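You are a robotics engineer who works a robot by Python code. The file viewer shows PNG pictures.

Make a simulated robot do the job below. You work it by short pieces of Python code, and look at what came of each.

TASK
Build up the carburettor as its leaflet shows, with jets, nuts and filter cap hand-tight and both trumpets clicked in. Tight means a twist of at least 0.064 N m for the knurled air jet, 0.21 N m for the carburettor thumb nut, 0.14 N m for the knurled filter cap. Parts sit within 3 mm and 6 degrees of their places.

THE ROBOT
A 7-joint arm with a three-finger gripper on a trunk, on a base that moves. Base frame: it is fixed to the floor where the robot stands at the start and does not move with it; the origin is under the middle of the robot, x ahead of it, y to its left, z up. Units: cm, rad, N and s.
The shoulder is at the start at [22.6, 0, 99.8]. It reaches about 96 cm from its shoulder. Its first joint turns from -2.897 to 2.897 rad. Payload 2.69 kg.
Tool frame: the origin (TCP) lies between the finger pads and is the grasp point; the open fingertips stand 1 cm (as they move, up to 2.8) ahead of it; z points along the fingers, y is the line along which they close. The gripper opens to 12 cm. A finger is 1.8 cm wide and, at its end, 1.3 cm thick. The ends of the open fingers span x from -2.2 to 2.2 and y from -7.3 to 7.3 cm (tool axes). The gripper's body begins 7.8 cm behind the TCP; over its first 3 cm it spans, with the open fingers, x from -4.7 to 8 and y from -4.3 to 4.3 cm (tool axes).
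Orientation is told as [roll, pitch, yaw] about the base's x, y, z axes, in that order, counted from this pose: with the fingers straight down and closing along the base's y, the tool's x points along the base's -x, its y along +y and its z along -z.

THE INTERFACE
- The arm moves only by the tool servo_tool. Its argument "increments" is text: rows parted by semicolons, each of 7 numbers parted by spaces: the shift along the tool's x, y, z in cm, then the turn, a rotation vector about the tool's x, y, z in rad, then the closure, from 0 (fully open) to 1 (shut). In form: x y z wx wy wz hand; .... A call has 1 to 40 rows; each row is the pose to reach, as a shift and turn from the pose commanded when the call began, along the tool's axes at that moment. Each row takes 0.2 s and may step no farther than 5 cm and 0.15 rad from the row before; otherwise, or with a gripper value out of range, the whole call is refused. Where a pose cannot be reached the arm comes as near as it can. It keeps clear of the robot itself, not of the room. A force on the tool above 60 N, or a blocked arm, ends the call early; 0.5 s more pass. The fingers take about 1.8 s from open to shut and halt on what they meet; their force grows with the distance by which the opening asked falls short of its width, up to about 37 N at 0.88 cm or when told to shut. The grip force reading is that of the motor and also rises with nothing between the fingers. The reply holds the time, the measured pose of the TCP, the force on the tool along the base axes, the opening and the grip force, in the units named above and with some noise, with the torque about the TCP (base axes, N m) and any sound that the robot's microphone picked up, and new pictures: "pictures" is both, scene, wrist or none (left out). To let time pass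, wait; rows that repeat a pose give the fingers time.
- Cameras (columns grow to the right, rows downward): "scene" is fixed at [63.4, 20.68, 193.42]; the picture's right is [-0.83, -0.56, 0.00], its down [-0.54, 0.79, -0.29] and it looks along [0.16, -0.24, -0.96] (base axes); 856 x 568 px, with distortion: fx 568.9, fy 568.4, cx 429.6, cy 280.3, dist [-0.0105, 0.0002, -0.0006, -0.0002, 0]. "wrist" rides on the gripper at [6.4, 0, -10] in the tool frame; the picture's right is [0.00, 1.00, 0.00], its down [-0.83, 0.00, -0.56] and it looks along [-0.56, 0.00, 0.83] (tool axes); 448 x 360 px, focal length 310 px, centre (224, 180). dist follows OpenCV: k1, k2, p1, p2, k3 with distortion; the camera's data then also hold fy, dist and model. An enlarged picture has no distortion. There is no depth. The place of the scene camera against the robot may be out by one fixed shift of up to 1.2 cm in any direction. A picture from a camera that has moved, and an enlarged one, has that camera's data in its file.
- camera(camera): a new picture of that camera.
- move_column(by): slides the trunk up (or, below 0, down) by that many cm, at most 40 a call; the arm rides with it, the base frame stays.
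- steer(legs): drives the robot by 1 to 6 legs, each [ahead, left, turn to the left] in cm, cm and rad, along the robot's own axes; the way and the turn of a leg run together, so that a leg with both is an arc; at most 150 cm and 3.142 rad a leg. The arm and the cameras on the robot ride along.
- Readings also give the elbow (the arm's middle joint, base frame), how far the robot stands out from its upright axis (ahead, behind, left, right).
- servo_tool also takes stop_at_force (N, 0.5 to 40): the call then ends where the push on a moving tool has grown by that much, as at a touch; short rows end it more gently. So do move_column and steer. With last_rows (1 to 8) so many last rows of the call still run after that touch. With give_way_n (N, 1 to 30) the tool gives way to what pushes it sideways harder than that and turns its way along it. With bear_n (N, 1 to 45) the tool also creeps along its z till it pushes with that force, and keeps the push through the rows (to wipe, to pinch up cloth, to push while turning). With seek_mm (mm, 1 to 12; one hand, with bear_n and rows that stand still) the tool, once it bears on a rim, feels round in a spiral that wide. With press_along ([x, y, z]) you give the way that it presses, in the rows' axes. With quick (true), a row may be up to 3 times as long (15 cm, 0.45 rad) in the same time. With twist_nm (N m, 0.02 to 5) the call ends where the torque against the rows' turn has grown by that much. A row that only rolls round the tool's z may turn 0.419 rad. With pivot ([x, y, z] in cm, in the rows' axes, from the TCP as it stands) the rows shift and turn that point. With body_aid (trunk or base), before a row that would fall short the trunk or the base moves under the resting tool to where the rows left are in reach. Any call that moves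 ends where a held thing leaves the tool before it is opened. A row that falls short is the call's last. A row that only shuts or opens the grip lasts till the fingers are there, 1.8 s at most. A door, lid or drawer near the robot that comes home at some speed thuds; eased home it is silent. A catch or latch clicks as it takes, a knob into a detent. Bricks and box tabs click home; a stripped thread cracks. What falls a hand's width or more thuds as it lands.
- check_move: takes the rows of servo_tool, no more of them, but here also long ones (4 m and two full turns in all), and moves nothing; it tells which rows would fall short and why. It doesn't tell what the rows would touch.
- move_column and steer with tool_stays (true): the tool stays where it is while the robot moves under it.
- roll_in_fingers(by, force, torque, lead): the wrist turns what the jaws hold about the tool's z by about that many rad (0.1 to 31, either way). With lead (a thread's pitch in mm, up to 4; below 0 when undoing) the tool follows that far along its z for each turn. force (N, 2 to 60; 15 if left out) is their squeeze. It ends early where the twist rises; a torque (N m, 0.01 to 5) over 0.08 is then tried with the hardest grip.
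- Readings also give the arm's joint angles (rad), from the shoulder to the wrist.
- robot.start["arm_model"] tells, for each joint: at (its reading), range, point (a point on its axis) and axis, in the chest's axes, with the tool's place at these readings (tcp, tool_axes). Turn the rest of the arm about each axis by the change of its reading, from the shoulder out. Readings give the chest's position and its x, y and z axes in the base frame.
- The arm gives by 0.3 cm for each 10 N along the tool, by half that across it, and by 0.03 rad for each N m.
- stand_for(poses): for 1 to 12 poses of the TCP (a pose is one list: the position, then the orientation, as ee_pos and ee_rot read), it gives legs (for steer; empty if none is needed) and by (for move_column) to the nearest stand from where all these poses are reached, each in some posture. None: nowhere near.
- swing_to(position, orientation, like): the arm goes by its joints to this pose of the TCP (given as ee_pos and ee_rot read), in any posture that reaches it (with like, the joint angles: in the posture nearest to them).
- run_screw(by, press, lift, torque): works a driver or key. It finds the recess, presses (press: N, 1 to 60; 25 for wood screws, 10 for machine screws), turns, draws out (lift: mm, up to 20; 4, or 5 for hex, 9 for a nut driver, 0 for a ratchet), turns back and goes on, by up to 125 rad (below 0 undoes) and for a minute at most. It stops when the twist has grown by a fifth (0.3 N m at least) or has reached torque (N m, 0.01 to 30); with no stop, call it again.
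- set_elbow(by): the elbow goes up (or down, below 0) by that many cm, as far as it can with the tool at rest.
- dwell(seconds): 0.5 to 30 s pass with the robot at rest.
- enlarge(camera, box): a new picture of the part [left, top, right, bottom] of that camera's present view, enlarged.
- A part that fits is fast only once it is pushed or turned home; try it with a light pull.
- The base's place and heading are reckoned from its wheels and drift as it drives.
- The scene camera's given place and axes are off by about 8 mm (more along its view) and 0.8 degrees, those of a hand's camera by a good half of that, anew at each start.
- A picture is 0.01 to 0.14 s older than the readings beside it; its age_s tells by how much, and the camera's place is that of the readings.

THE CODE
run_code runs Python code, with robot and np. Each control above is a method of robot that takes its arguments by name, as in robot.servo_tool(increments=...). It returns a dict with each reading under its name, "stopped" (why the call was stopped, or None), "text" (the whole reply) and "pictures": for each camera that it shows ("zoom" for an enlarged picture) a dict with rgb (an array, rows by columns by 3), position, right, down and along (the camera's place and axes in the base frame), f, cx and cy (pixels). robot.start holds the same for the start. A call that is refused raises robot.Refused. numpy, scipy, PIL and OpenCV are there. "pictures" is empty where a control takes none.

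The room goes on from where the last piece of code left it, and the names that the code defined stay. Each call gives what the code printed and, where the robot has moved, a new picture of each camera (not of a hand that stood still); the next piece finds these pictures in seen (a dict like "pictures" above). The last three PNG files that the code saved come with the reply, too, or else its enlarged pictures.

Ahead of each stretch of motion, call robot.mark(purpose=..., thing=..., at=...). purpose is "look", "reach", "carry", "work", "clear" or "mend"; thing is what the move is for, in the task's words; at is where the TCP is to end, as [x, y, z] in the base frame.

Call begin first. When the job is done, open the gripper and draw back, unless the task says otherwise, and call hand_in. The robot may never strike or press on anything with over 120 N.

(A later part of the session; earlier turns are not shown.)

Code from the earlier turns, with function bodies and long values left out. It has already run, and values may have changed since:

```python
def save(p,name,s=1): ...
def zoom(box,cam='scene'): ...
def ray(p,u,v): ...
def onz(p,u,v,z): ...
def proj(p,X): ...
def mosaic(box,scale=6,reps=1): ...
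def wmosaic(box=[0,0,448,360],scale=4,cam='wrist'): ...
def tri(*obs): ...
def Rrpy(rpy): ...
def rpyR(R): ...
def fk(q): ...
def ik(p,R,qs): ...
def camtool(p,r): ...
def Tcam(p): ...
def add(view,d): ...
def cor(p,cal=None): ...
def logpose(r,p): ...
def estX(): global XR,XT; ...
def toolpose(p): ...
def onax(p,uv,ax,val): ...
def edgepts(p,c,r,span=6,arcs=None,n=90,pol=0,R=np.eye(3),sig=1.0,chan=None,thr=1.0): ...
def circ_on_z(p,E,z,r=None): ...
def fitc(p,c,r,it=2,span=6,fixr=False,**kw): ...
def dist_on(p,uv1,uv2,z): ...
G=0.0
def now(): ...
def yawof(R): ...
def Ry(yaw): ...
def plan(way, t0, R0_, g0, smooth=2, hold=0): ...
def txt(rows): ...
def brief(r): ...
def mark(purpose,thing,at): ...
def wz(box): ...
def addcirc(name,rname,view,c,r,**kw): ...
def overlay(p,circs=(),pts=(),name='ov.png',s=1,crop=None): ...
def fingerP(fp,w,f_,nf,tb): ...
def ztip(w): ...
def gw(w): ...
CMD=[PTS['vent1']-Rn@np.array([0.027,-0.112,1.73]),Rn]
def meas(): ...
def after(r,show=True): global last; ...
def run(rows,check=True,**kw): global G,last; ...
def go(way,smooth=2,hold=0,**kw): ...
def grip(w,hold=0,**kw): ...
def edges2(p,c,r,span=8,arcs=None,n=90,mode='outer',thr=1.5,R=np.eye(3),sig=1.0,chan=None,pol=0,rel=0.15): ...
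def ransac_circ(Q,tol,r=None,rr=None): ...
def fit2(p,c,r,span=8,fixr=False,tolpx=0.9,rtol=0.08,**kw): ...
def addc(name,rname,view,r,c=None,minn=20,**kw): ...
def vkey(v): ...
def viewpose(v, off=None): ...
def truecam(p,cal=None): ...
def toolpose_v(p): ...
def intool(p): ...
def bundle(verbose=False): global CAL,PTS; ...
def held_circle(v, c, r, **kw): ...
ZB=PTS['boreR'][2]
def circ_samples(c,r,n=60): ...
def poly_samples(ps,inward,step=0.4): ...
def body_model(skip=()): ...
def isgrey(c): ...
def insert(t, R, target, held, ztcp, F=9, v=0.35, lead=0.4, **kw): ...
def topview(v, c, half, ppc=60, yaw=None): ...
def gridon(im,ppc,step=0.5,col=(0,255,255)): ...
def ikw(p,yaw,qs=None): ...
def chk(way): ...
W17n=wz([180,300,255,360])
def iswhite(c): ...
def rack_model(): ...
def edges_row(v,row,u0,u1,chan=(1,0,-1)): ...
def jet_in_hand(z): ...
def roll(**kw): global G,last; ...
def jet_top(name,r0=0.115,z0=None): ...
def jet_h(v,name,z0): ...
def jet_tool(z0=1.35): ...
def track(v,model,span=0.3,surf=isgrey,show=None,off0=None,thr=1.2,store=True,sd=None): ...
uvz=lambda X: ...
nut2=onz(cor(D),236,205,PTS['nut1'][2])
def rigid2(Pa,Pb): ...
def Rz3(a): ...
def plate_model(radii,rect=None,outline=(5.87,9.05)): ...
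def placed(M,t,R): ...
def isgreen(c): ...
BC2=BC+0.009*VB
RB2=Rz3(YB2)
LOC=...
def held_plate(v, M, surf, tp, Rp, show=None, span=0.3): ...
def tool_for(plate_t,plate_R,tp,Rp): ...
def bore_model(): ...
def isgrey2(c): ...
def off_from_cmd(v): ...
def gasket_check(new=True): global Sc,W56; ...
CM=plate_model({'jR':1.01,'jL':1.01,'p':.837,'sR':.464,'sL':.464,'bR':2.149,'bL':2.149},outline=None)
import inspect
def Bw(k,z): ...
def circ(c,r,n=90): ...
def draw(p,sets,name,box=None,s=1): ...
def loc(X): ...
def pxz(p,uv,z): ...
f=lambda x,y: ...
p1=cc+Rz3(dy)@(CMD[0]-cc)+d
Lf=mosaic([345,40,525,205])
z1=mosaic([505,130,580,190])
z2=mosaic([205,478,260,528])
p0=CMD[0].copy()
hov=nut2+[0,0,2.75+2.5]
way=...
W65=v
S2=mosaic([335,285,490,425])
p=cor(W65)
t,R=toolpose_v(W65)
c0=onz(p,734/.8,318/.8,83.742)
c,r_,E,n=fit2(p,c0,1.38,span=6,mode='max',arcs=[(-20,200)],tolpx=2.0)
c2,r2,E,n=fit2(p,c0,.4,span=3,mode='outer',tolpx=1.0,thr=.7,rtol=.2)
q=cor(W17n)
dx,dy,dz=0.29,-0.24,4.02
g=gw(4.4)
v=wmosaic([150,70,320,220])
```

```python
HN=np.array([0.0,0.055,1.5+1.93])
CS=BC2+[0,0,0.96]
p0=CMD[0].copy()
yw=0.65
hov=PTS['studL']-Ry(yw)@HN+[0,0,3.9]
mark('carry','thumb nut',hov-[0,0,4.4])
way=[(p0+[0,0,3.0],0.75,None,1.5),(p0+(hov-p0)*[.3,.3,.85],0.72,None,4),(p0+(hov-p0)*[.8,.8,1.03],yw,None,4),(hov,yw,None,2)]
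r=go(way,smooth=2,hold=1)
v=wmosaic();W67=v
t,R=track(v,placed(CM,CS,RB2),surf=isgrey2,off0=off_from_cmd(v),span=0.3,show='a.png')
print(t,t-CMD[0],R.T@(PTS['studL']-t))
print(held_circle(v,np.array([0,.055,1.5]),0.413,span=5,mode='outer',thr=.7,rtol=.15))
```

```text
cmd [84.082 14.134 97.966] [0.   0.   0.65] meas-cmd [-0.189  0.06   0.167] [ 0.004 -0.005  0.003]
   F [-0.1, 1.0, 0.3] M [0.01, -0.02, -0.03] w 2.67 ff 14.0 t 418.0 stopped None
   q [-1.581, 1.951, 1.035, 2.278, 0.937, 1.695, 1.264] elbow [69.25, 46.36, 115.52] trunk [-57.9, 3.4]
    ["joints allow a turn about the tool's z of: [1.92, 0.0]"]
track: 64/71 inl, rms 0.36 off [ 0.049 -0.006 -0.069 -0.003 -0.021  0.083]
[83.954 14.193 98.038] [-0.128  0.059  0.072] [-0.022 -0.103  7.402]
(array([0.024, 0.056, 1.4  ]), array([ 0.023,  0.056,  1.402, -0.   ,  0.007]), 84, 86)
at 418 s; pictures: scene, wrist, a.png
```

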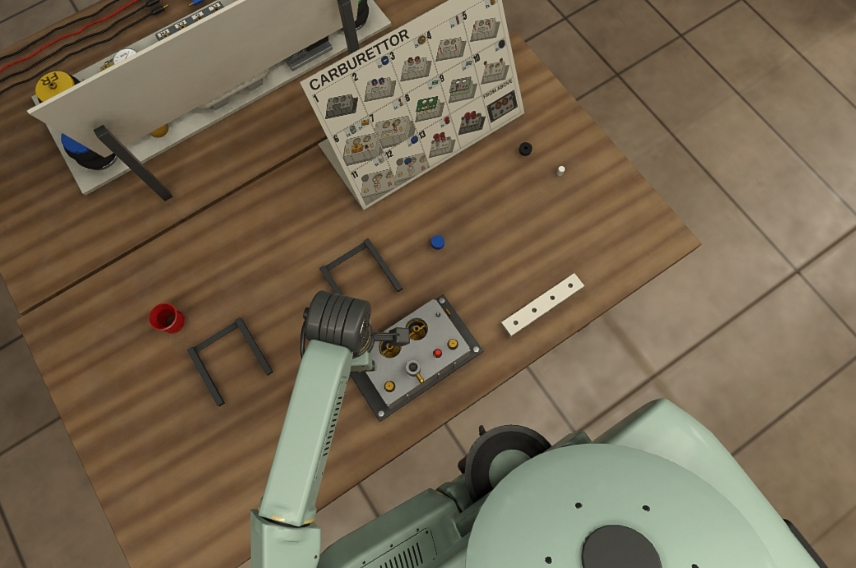

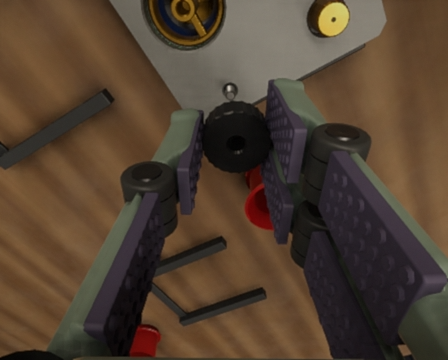

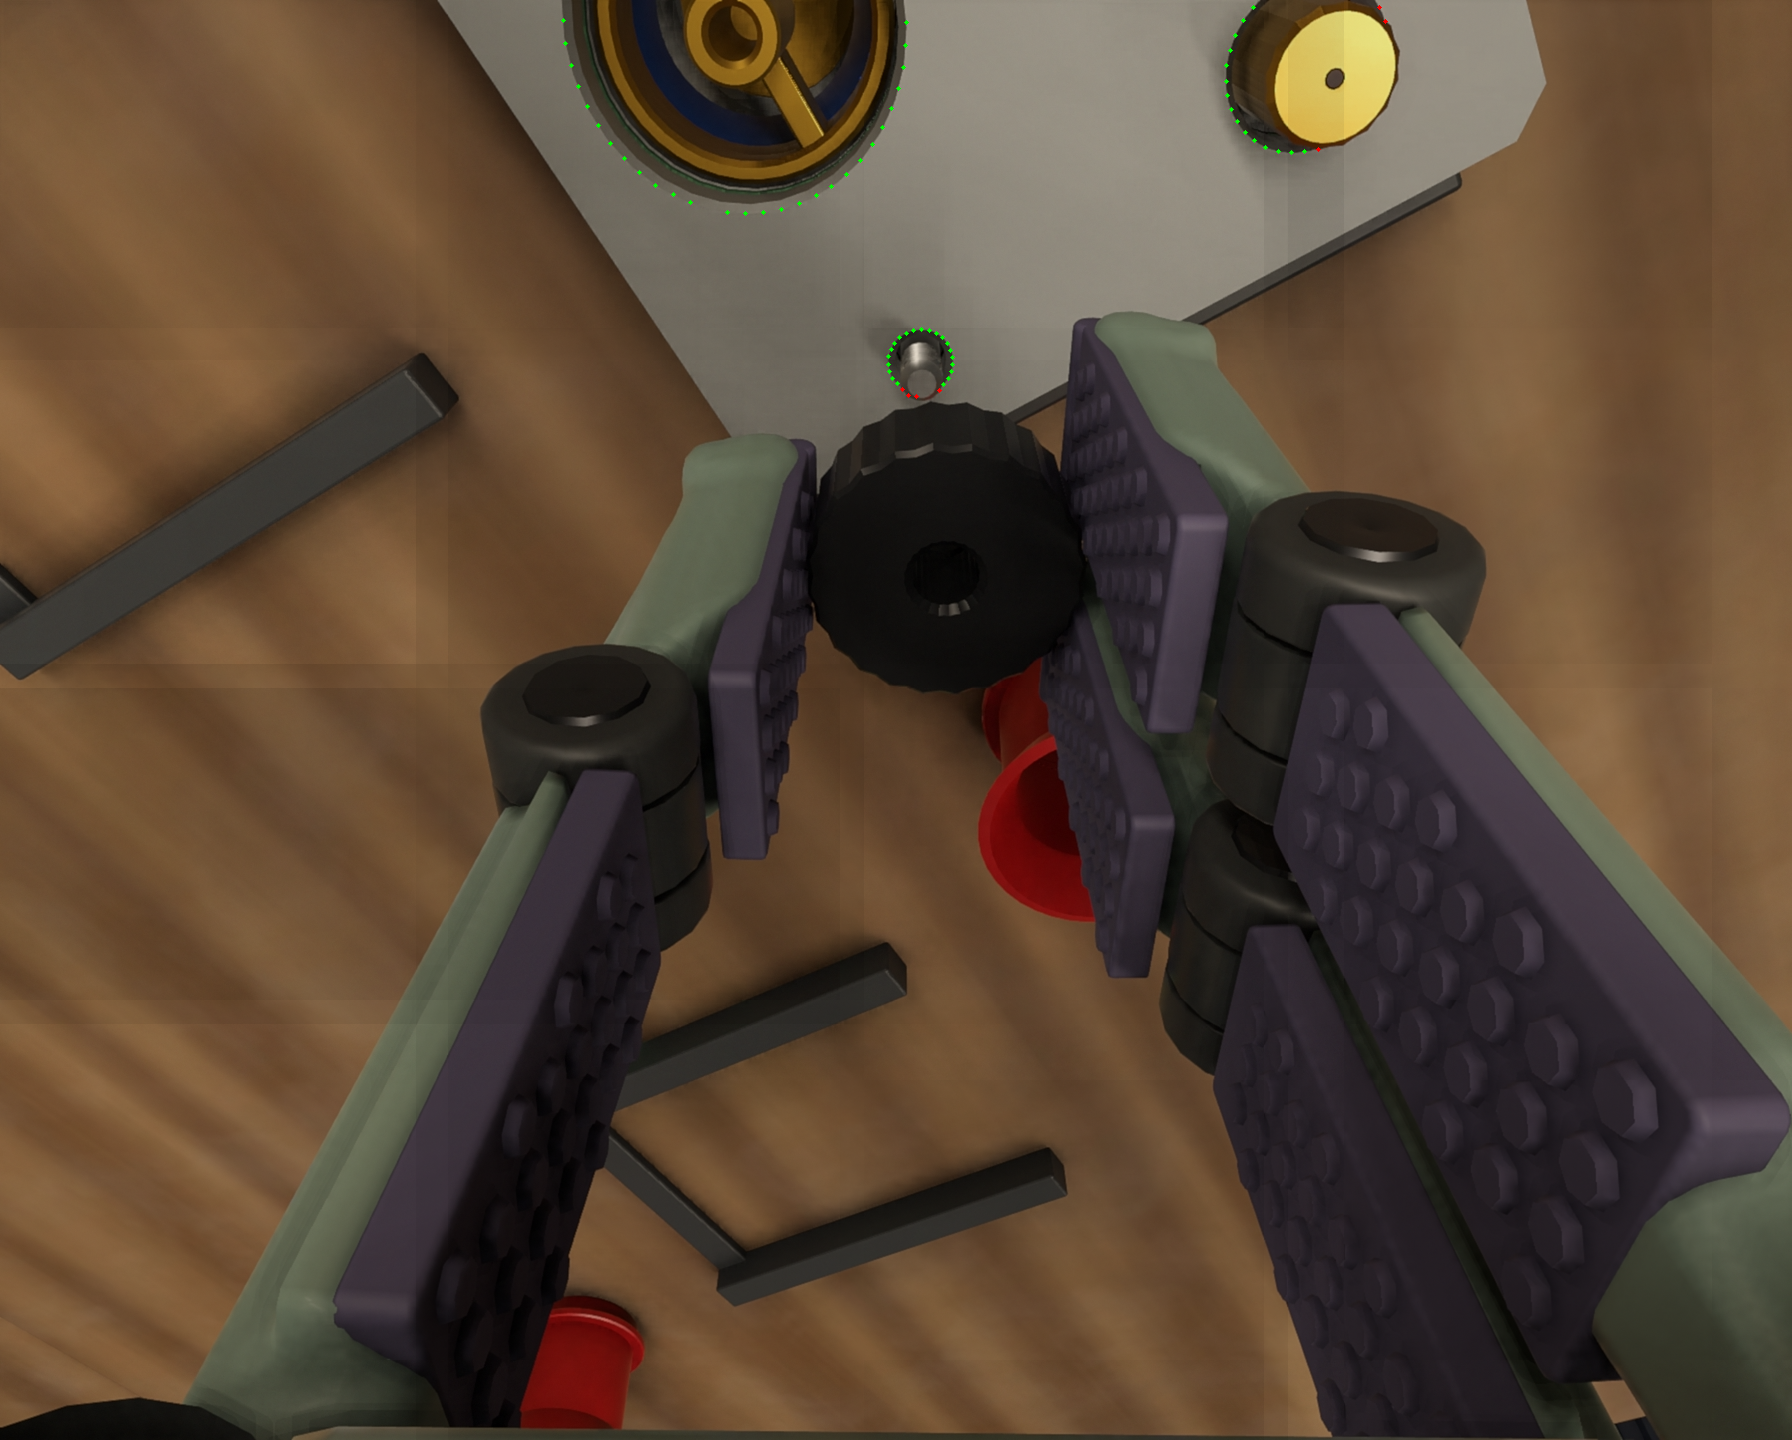

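```python
p=cor(W67)
st=onz(p,921,383,PTS['studL'][2]);print(st-PTS['studL'])
tgt=(st+PTS['studL'])/2
HN=np.array([0.0,0.055,3.38])
CMD[0]=t.copy()
xy=tgt[:2]-(R@HN)[:2]
mark('carry','thumb nut',np.r_[xy,93.5])
r=go([(np.r_[xy,t[2]-1.5],None,None,0.5),(np.r_[xy,94.5],None,None,0.5),(np.r_[xy,93.0],None,None,0.15)],smooth=1,stop_at_force=7)
v=wmosaic();W68=v
CMD[1]=Ry(0.65)
t,R=track(v,placed(CM,CS,RB2),surf=isgrey2,off0=np.r_[np.r_[xy,r['ee_pos'][2]-0.08]-toolpose(v)[0],0,0,0],span=0.25,show='a.png')
hc=held_circle(v,np.array([0,.055,1.45]),0.413,span=5,mode='outer',thr=.7,rtol=.15);print(hc)
print(t,'nut bottom rel stud top',t+R@HN-PTS['studL'])
```

```text
[0.015 0.005 0.   ]
cmd [84.016 14.074 93.681] [ 0.002 -0.004  0.653] meas-cmd [0. 0. 0.] [0. 0. 0.]
   F [-0.1, -0.1, -0.2] M [-0.03, -0.02, -0.02] w 2.64 ff 14.6 t 422.2 stopped stopped in row 19: the force on the tool changed by as much as was asked; the commanded pose now lies on the row's line, as far along as the tool got
   q [-1.576, 1.904, 1.131, 2.349, 1.031, 1.63, 1.241] elbow [69.59, 46.93, 113.36] trunk [-57.9, 3.4]
    ["joints allow a turn about the tool's z of: [1.92, -0.175]", "stopped in row 19: the force on the tool changed by as much as was asked; the commanded pose now lies on the row's line, as far along as the tool got"]
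track: 43/54 inl, rms 0.50 off [ 0.067 -0.003 -0.029  0.011  0.01  -0.038]
(array([0.033, 0.057, 1.394]), array([ 0.024,  0.058,  1.412, -0.007, -0.004]), 82, 85)
[84.078 14.114 93.643] nut bottom rel stud top [ 0.005 -0.002 -0.374]
at 422 s; pictures: scene, wrist, a.png
```

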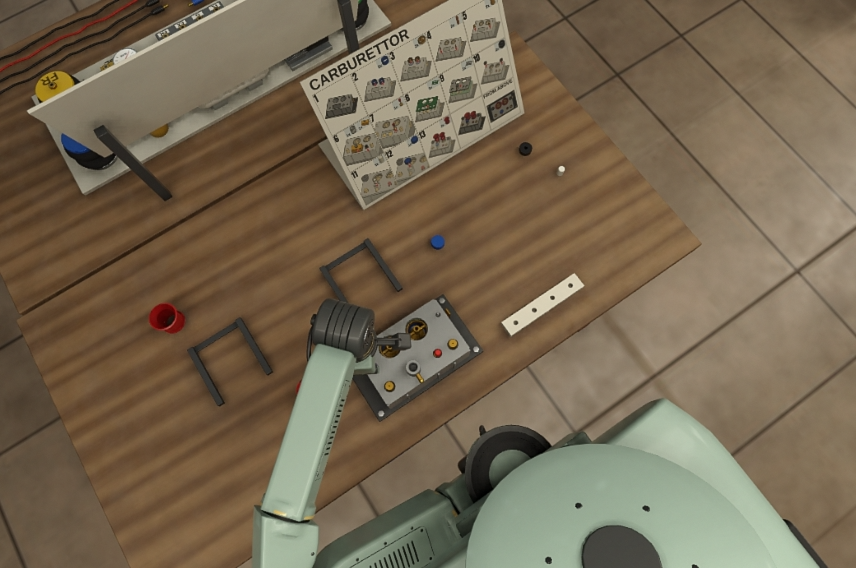

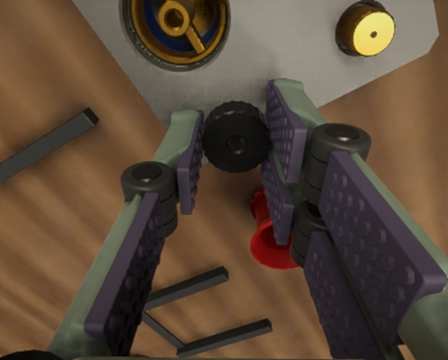

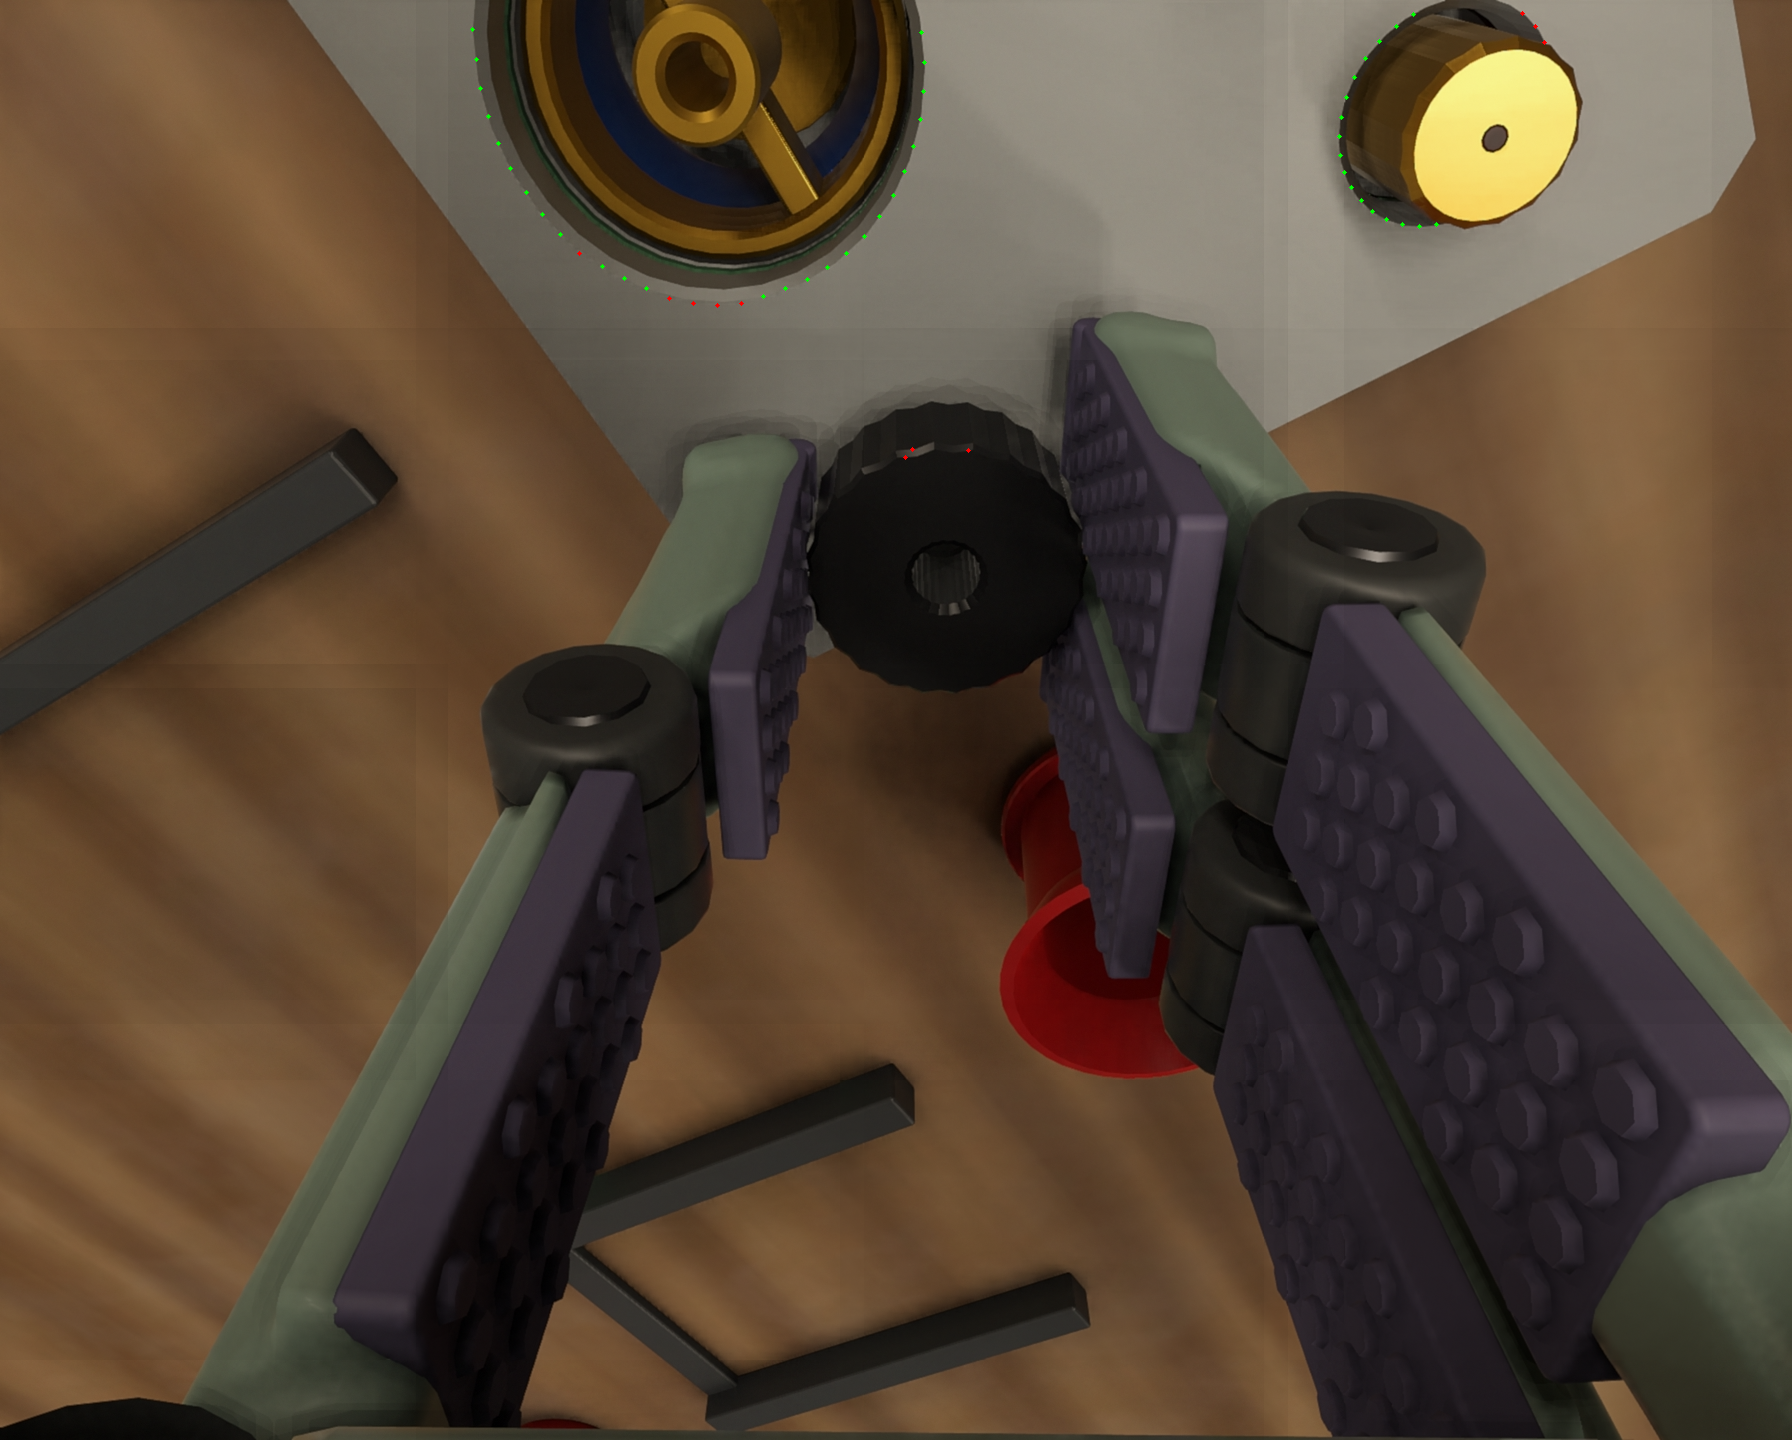

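```python
mark('work','thumb nut',t-[0,0,0.45])
r=roll(by=31,force=15,torque=0.29,lead=1.0)
print(r['text'][-600:])
v=wmosaic();W69=v
t,R=track(v,placed(CM,CS,RB2),surf=isgrey2,span=0.3,show='a.png')
p=cor(v)
c,r_,E,n=fit2(p,Bw('sL',3.1),0.413,span=10,mode='outer',thr=.7,rtol=.15);print(loc(c)-LOC['sL'],r_,len(E),n)
print(loc(onax(p,*proj(p,c),Bw('sL',0)))-LOC['sL'] if False else '')
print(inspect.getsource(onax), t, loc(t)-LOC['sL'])
```

```text
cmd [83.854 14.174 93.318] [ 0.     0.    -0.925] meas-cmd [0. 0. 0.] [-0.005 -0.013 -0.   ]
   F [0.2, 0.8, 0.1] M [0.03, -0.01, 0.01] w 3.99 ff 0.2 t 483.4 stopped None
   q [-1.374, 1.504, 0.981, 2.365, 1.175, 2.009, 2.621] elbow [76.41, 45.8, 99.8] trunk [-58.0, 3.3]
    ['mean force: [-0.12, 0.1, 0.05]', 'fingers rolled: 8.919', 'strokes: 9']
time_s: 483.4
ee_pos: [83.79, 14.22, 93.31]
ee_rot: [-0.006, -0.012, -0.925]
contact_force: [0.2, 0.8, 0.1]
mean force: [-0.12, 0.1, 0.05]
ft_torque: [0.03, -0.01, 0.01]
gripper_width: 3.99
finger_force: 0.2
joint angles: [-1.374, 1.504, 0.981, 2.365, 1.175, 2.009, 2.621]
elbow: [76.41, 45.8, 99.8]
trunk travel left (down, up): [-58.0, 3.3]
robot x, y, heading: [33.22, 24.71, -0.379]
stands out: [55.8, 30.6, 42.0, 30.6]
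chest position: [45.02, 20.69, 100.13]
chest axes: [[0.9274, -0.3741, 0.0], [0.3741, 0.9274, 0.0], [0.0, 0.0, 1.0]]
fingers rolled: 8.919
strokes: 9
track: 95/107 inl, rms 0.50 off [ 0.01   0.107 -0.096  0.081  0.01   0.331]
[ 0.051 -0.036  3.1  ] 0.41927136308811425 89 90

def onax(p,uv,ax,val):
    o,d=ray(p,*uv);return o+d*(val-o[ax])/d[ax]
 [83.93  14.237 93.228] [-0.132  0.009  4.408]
at 483 s; pictures: scene, wrist, a.png
```

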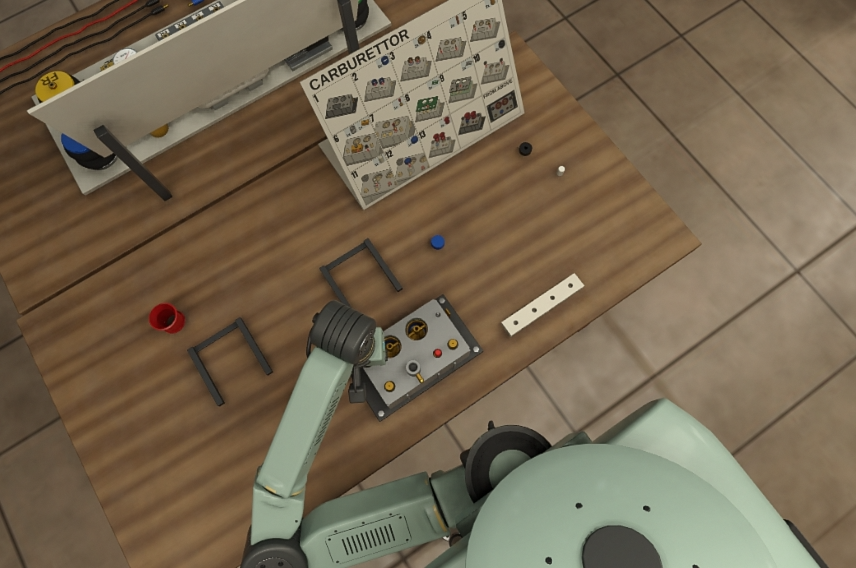

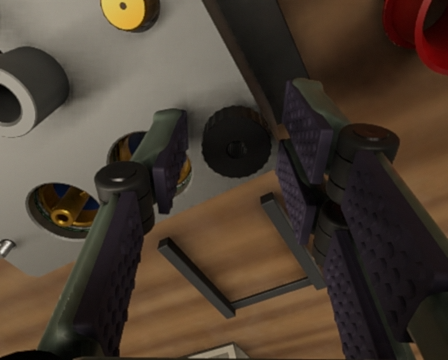

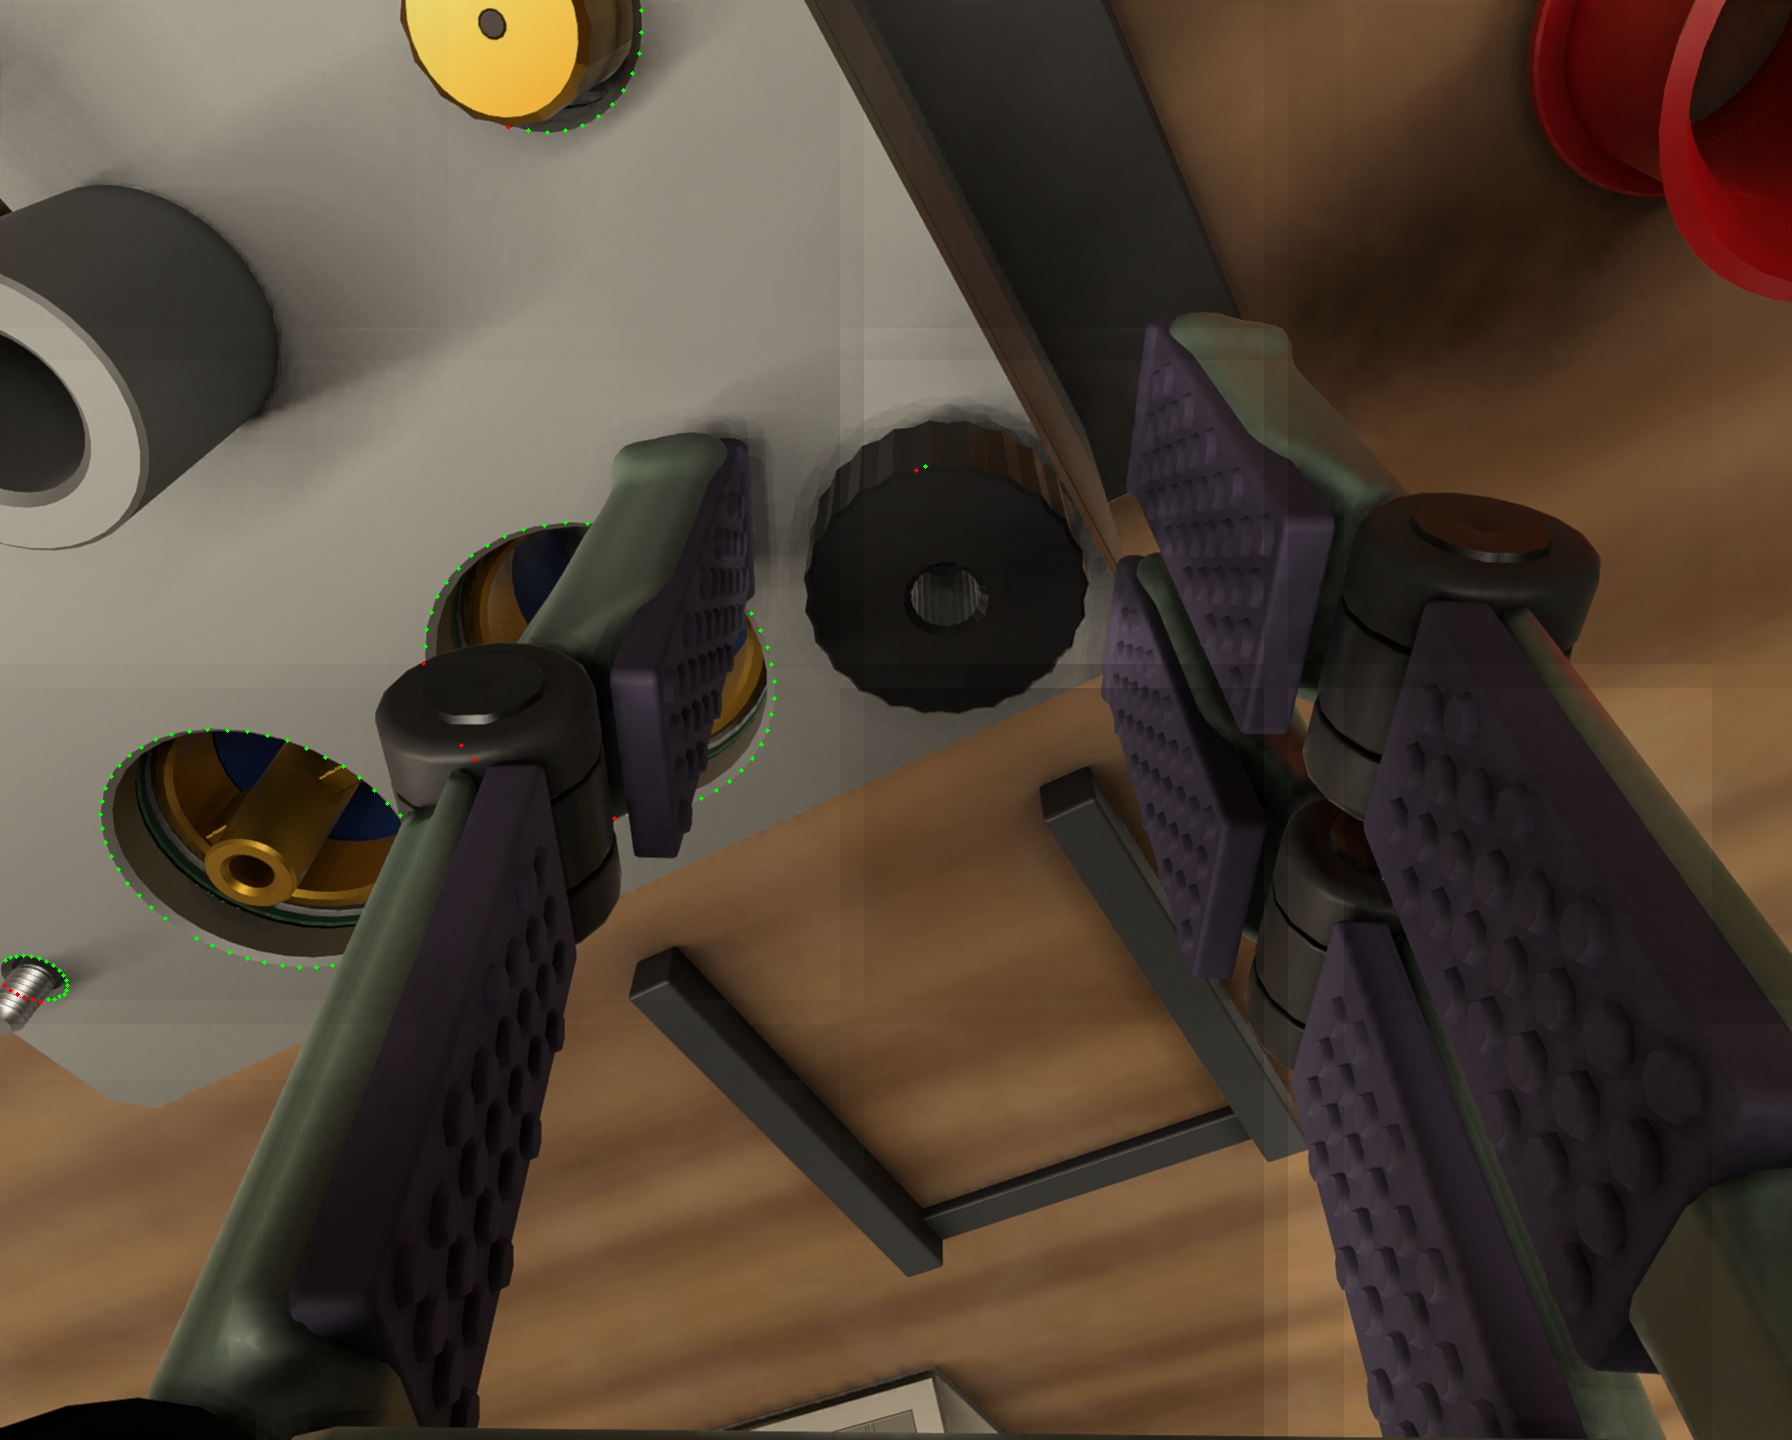

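```python
def recentre(k,t,R,ztcp):
    yw=yawof(R)
    # the tool's true tilt when commanded level is about (0.002,-0.007)
    CMD[0]=t.copy();Rm=meas()[1];CMD[1]=R.copy()
    Rn=Ry(yw)
    tg=Bw(k,0)-(Rn@np.array([0,.055,0]));tg[2]=ZB+ztcp
    return go([(tg,Rn,None,0.25)],smooth=1)
mark('work','thumb nut',Bw('sL',4.4))
r=recentre('sL',t,R,4.85)
r=roll(by=31,force=15,torque=0.29,lead=1.0)
def nutstate(k,z0,show='a.png'):
    v=wmosaic()
    t,R=track(v,placed(CM,CS,RB2),surf=isgrey2,span=0.3,show=None)
    p=cor(v)
    c,r_,E,n=fit2(p,Bw(k,z0),0.415,span=10,mode='outer',thr=.7,rtol=.15)
    o=p['position'];dirn=c-o;a=Bw(k,0)
    s=((a-o)[:2]@dirn[:2])/(dirn[:2]@dirn[:2]);X=o+s*dirn
    print('nut top',loc(X)-LOC[k],r_,len(E),n,'tool',loc(t)-LOC[k],rpyR(R))
    save(v['rgb'],show,0.6)
    return v,t,R,X[2]-ZB
W70,t,R,zn=nutstate('sL',3.05)
```

```text
cmd [84.004 14.145 93.667] [ 0.     0.    -0.925] meas-cmd [-0.113 -0.083  0.131] [-0.002  0.003  0.   ]
   F [-0.7, -0.2, 0.0] M [-0.02, -0.01, -0.01] w 3.99 ff 0.1 t 484.4 stopped None
   q [-1.415, 1.595, 1.026, 2.354, 1.145, 1.93, 2.658] elbow [75.39, 46.43, 103.27] trunk [-58.0, 3.3]
    ["joints allow a turn about the tool's z of: [0.349, -1.745]"]
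cmd [83.836 14.182 93.535] [ 0.     0.    -0.938] meas-cmd [0. 0. 0.] [0.004 0.005 0.   ]
   F [-0.3, 0.1, 0.9] M [0.03, -0.01, 0.0] w 3.99 ff 0.1 t 546.8 stopped None
   q [-1.368, 1.504, 1.004, 2.37, 1.189, 2.012, 2.628] elbow [76.98, 45.56, 100.53] trunk [-58.7, 2.6]
    ['mean force: [-0.11, 0.18, 0.02]', 'fingers rolled: 8.378', 'strokes: 8']
track: 95/109 inl, rms 0.48 off [ 0.107  0.006 -0.081 -0.071  0.051  0.249]
nut top [-0.005 -0.009  3.083] 0.41573909317269675 88 89 tool [-0.124 -0.037  4.66 ] [ 0.005  0.006 -0.937]
at 547 s; pictures: scene, wrist, a.png
```

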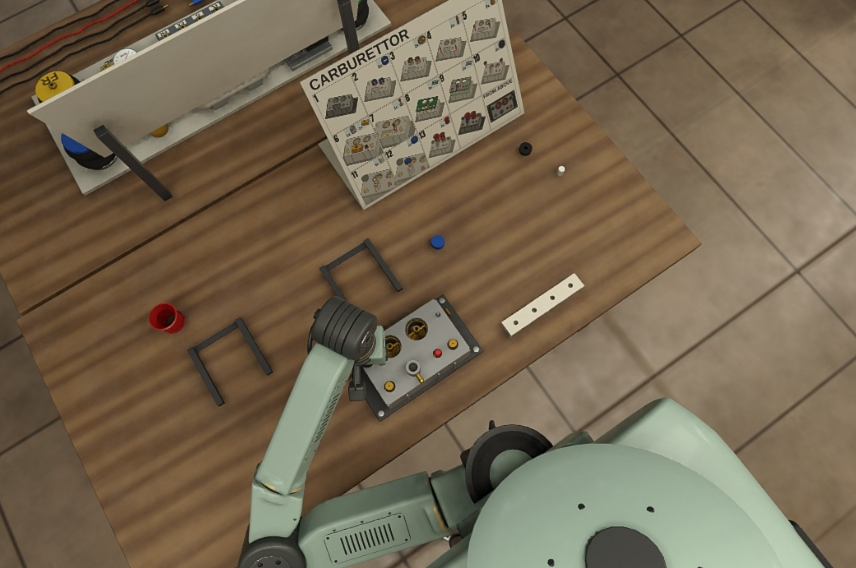

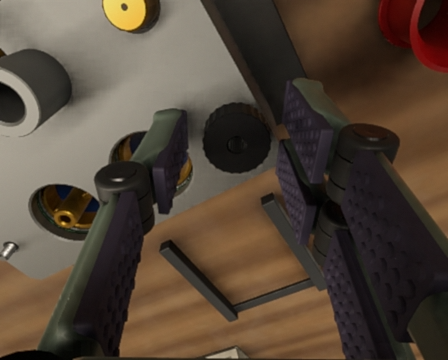

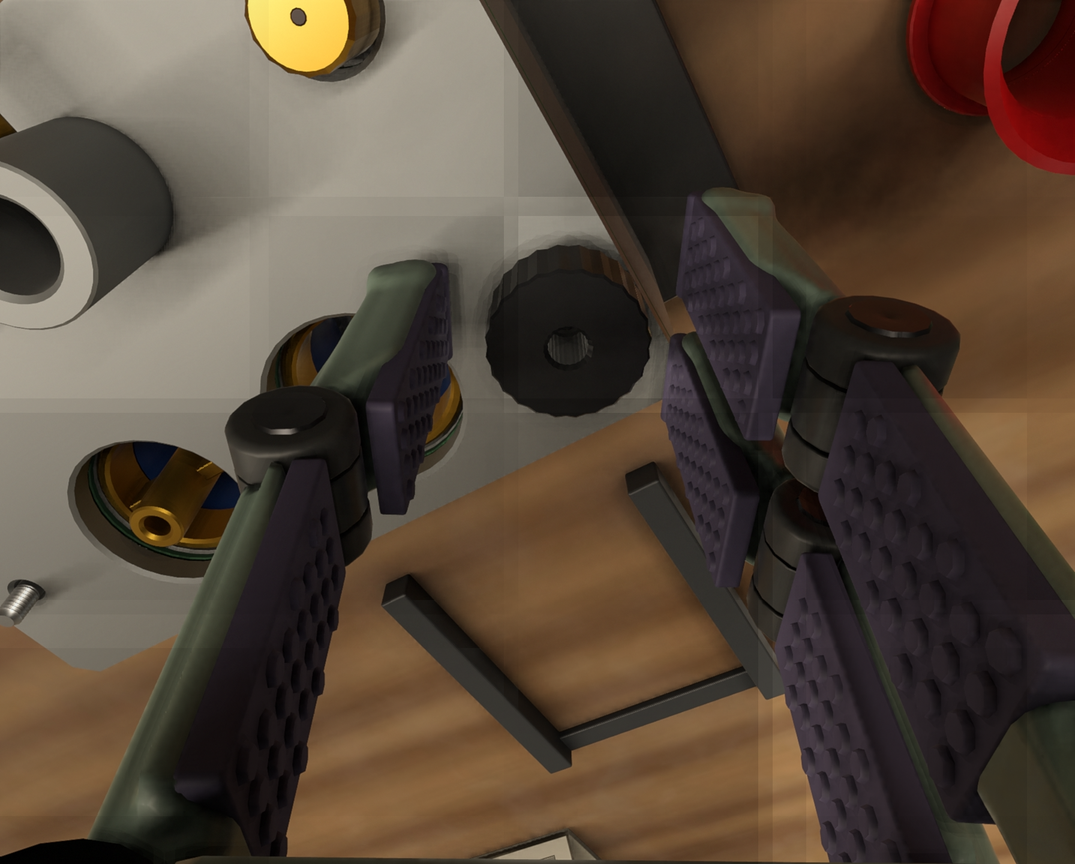

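```python
r=roll(by=31,force=15,torque=0.29,lead=1.0)
W71,t,R,zn=nutstate('sL',2.95)
```

```text
cmd [83.782 14.077 93.261] [0.    0.    0.006] meas-cmd [0. 0. 0.] [ 0.008 -0.005  0.   ]
   F [0.3, -0.7, -0.4] M [0.02, 0.0, 0.02] w 3.94 ff 0.1 t 599.6 stopped the twist at the wrist rose to the torque asked for
   q [-1.435, 1.609, 1.061, 2.379, 1.168, 1.892, 1.731] elbow [74.79, 46.58, 104.47] trunk [-58.9, 2.4]
    ['mean force: [-0.2, -0.39, -0.08]', 'fingers rolled: 7.557', 'strokes: 7', 'stopped: the twist at the wrist rose to the torque asked for']
track: 62/63 inl, rms 0.35 off [ 0.137 -0.011 -0.186 -0.004  0.024 -0.016]
nut top [ 0.006 -0.01   2.956] 0.4150149727667621 79 82 tool [-0.135 -0.137  4.327] [ 0.009 -0.004  0.007]
at 600 s; pictures: scene, wrist, a.png
```

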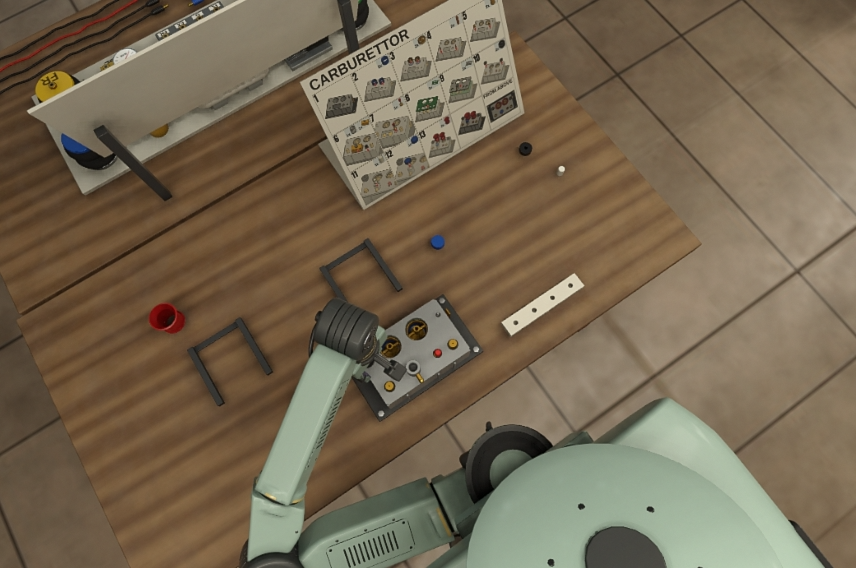

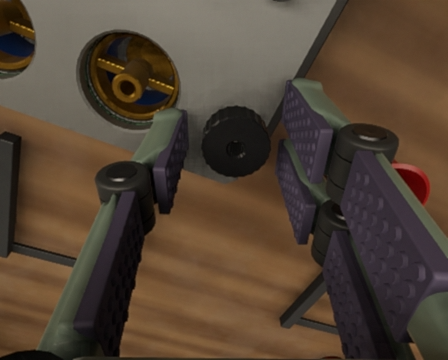

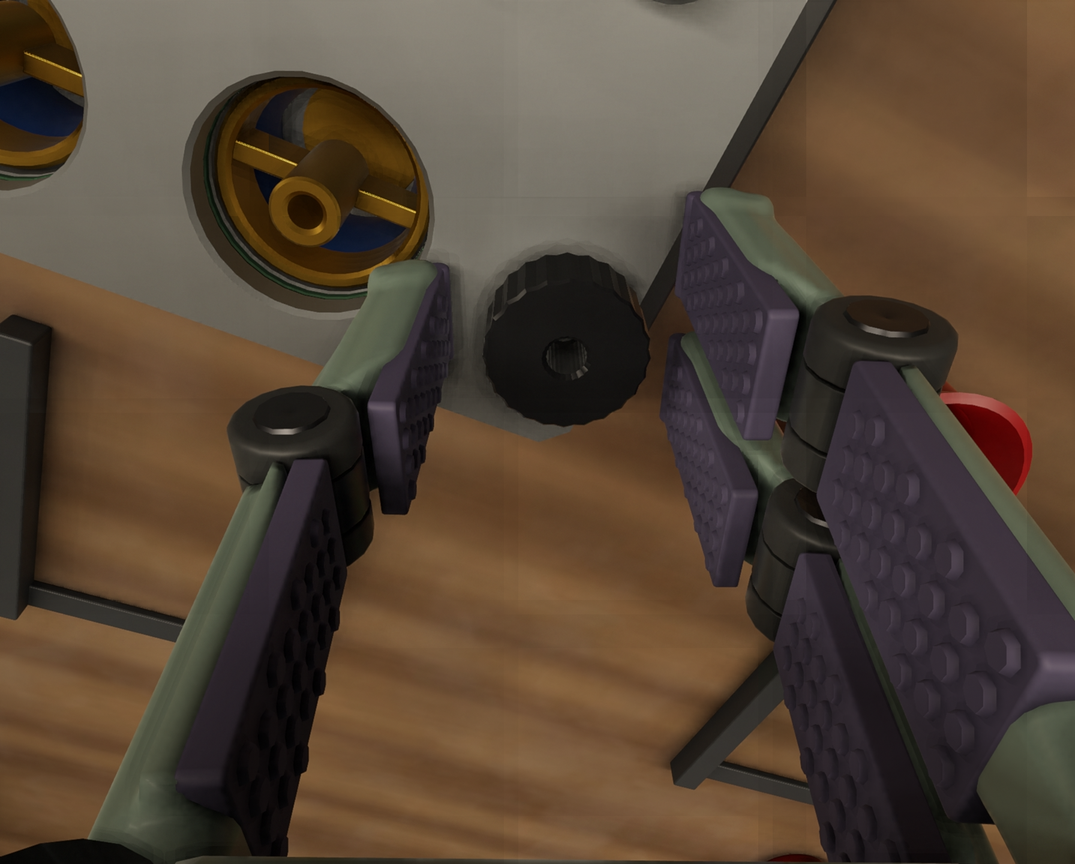

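```python
CMD[0]=t.copy();CMD[1]=R.copy()
p0=t.copy()
n1=np.array([83.67,-42.70,83.74])
hov=n1+[0,0,5.3]
mark('clear','thumb nut',p0+[0,0,2.5])
yw=0.0
way=[(p0+[0,0,2.6],yw,gw(4.4),1.3),(p0+(hov-p0)*[.2,.2,0]+[0,0,3.0],yw,gw(4.4),4),(hov+(p0-hov)*[.15,.15,0]+[0,0,2.5],yw,gw(4.4),4.5),(hov,yw,gw(4.4),2)]
rows=plan(way,CMD[0],CMD[1],G,2,0)
print(len(rows),robot.check_move(increments=txt(np.array(rows)))['text'])
```

```text
21 every row is in reach
at 600 s; pictures: scene, wrist
```

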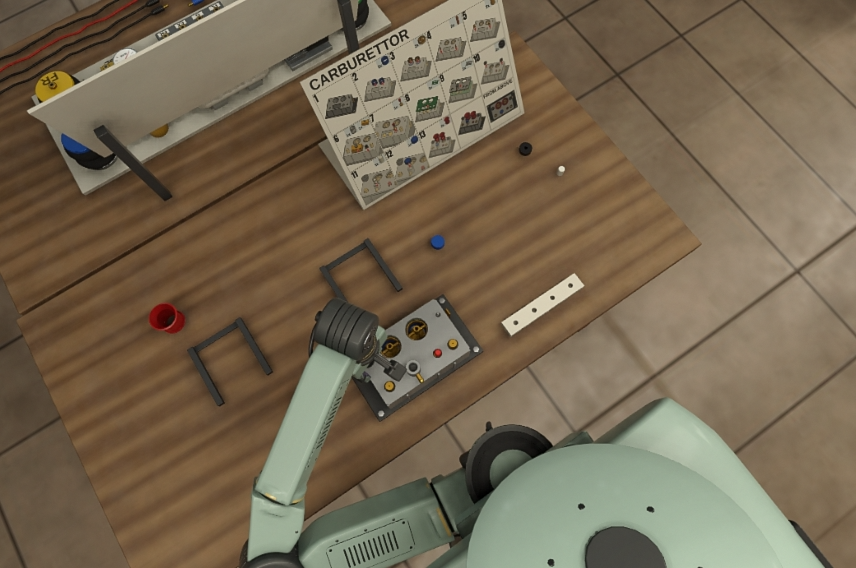

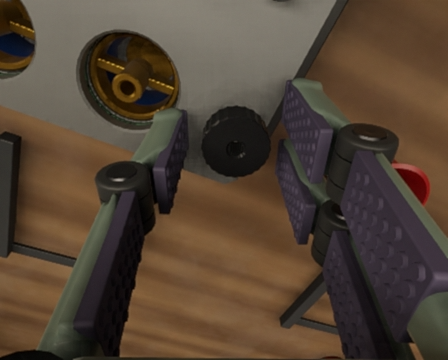

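```python
mark('reach','thumb nut',n1+[0,0,1.5])
r=go(way,smooth=2,hold=1)
v=wmosaic();W72=v;save(v['rgb'],'a.png',0.7)
p=cor(v);t,R=toolpose_v(v)
print(proj(p,n1))
m=np.all(v['rgb'][150:600,750:1100]<48,axis=2);yy,xx=np.nonzero(m);uv=(xx.mean()+750,yy.mean()+150);print(uv)
c0=onz(p,*uv,83.80)
c,r_,E,n=fit2(p,c0,1.39,span=12,mode='max',arcs=[(-20,200)],tolpx=2.0);print(c,r_,len(E),n,R.T@(c-t),t,t-CMD[0])
c2,r2,E,n=fit2(p,c,.415,span=3,mode='outer',tolpx=1.0,thr=.7,rtol=.2);print(c2,r2,len(E),n,R.T@(c2-t))
```

```text
cmd [ 83.67 -42.7   89.04] [ 0.  0. -0.] meas-cmd [ 0.101 -0.044 -0.101] [ 0.004 -0.001  0.002]
   F [0.5, -0.6, 0.1] M [0.02, 0.0, 0.01] w 4.37 ff 0.1 t 604.1 stopped None
   q [0.267, 1.806, 1.667, 0.92, 1.328, 1.641, 1.573] elbow [80.2, -6.97, 109.39] trunk [-58.9, 2.4]
    ["joints allow a turn about the tool's z of: [1.396, -4.712]"]
[931.15  427.772]
(np.float64(945.8273894436519), np.float64(420.5777210501289))
[ 83.728 -42.508  83.8  ] 1.374622057117644 54 55 [0.091 0.177 5.128] [ 83.813 -42.708  88.928] [ 0.143 -0.008 -0.112]
[ 83.759 -42.505  83.8  ] 0.4121914398358435 86 87 [0.061 0.181 5.128]
at 604 s; pictures: scene, wrist, a.png
```

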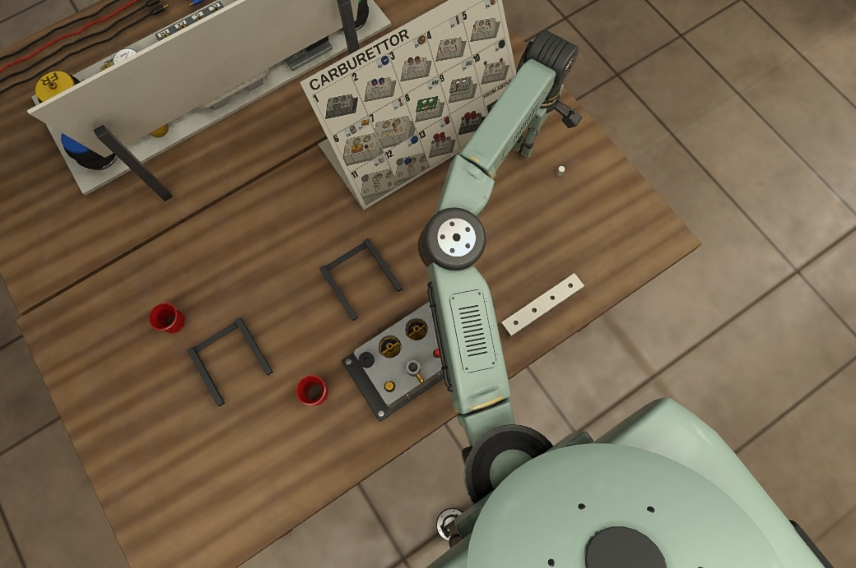

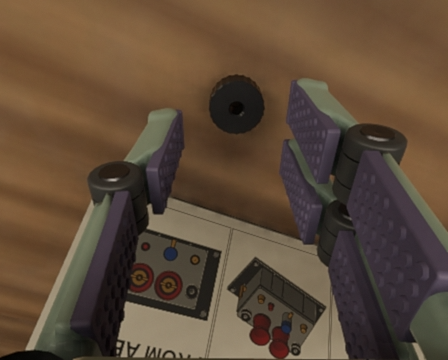

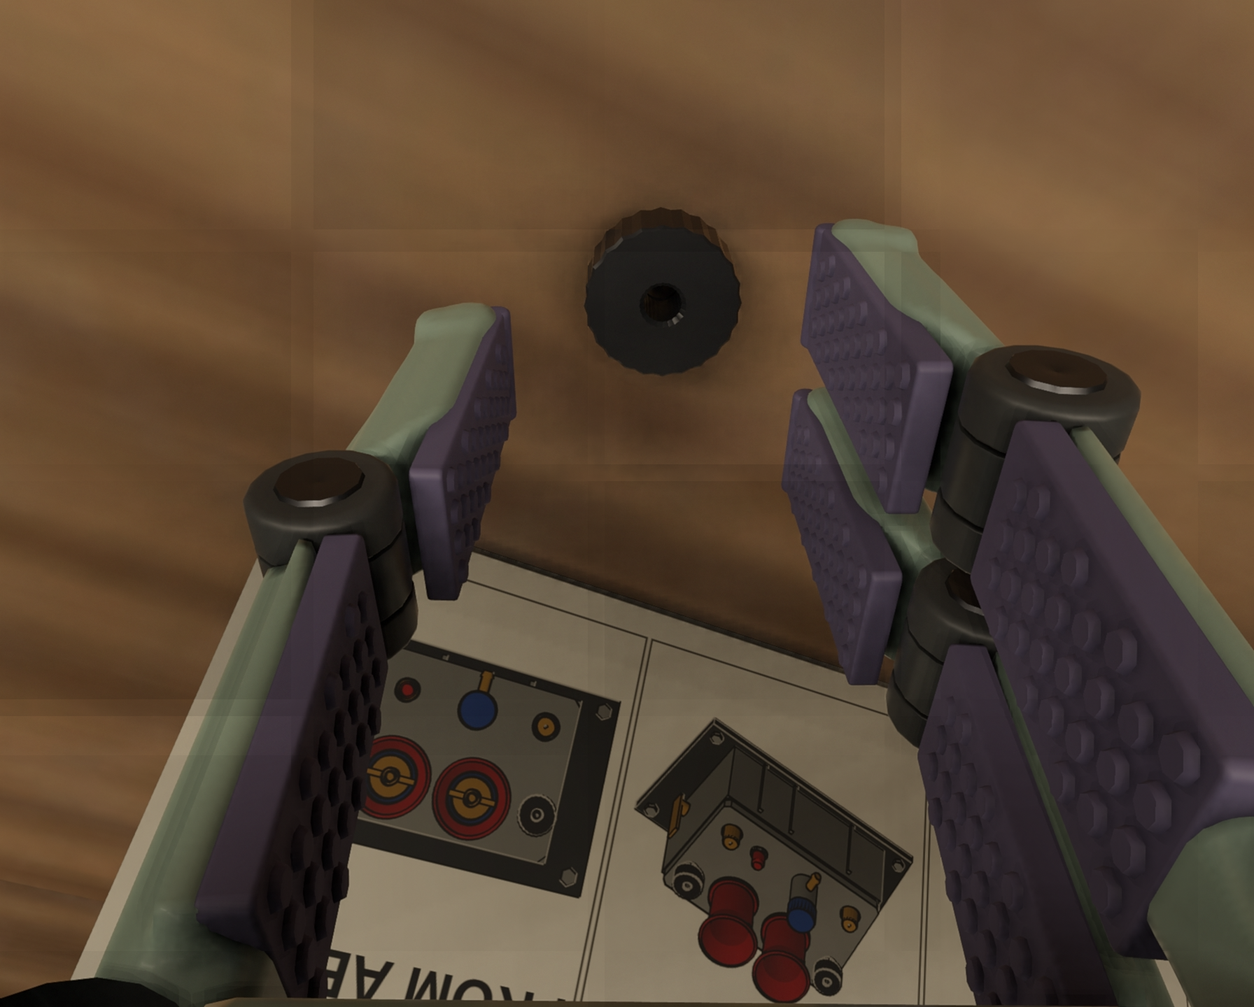

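```python
a=wmosaic([130,220,340,358],6);save(a['rgb'][::-1,::-1].copy(),'a.png',1.4)
Lf2=mosaic([478,30,520,85]);save(Lf2['rgb'],'b.png',3)
save(Lf['rgb'][0:280,780:1020],'c.png',5)
```

```text
at 604 s; pictures: a.png, b.png, c.png
```

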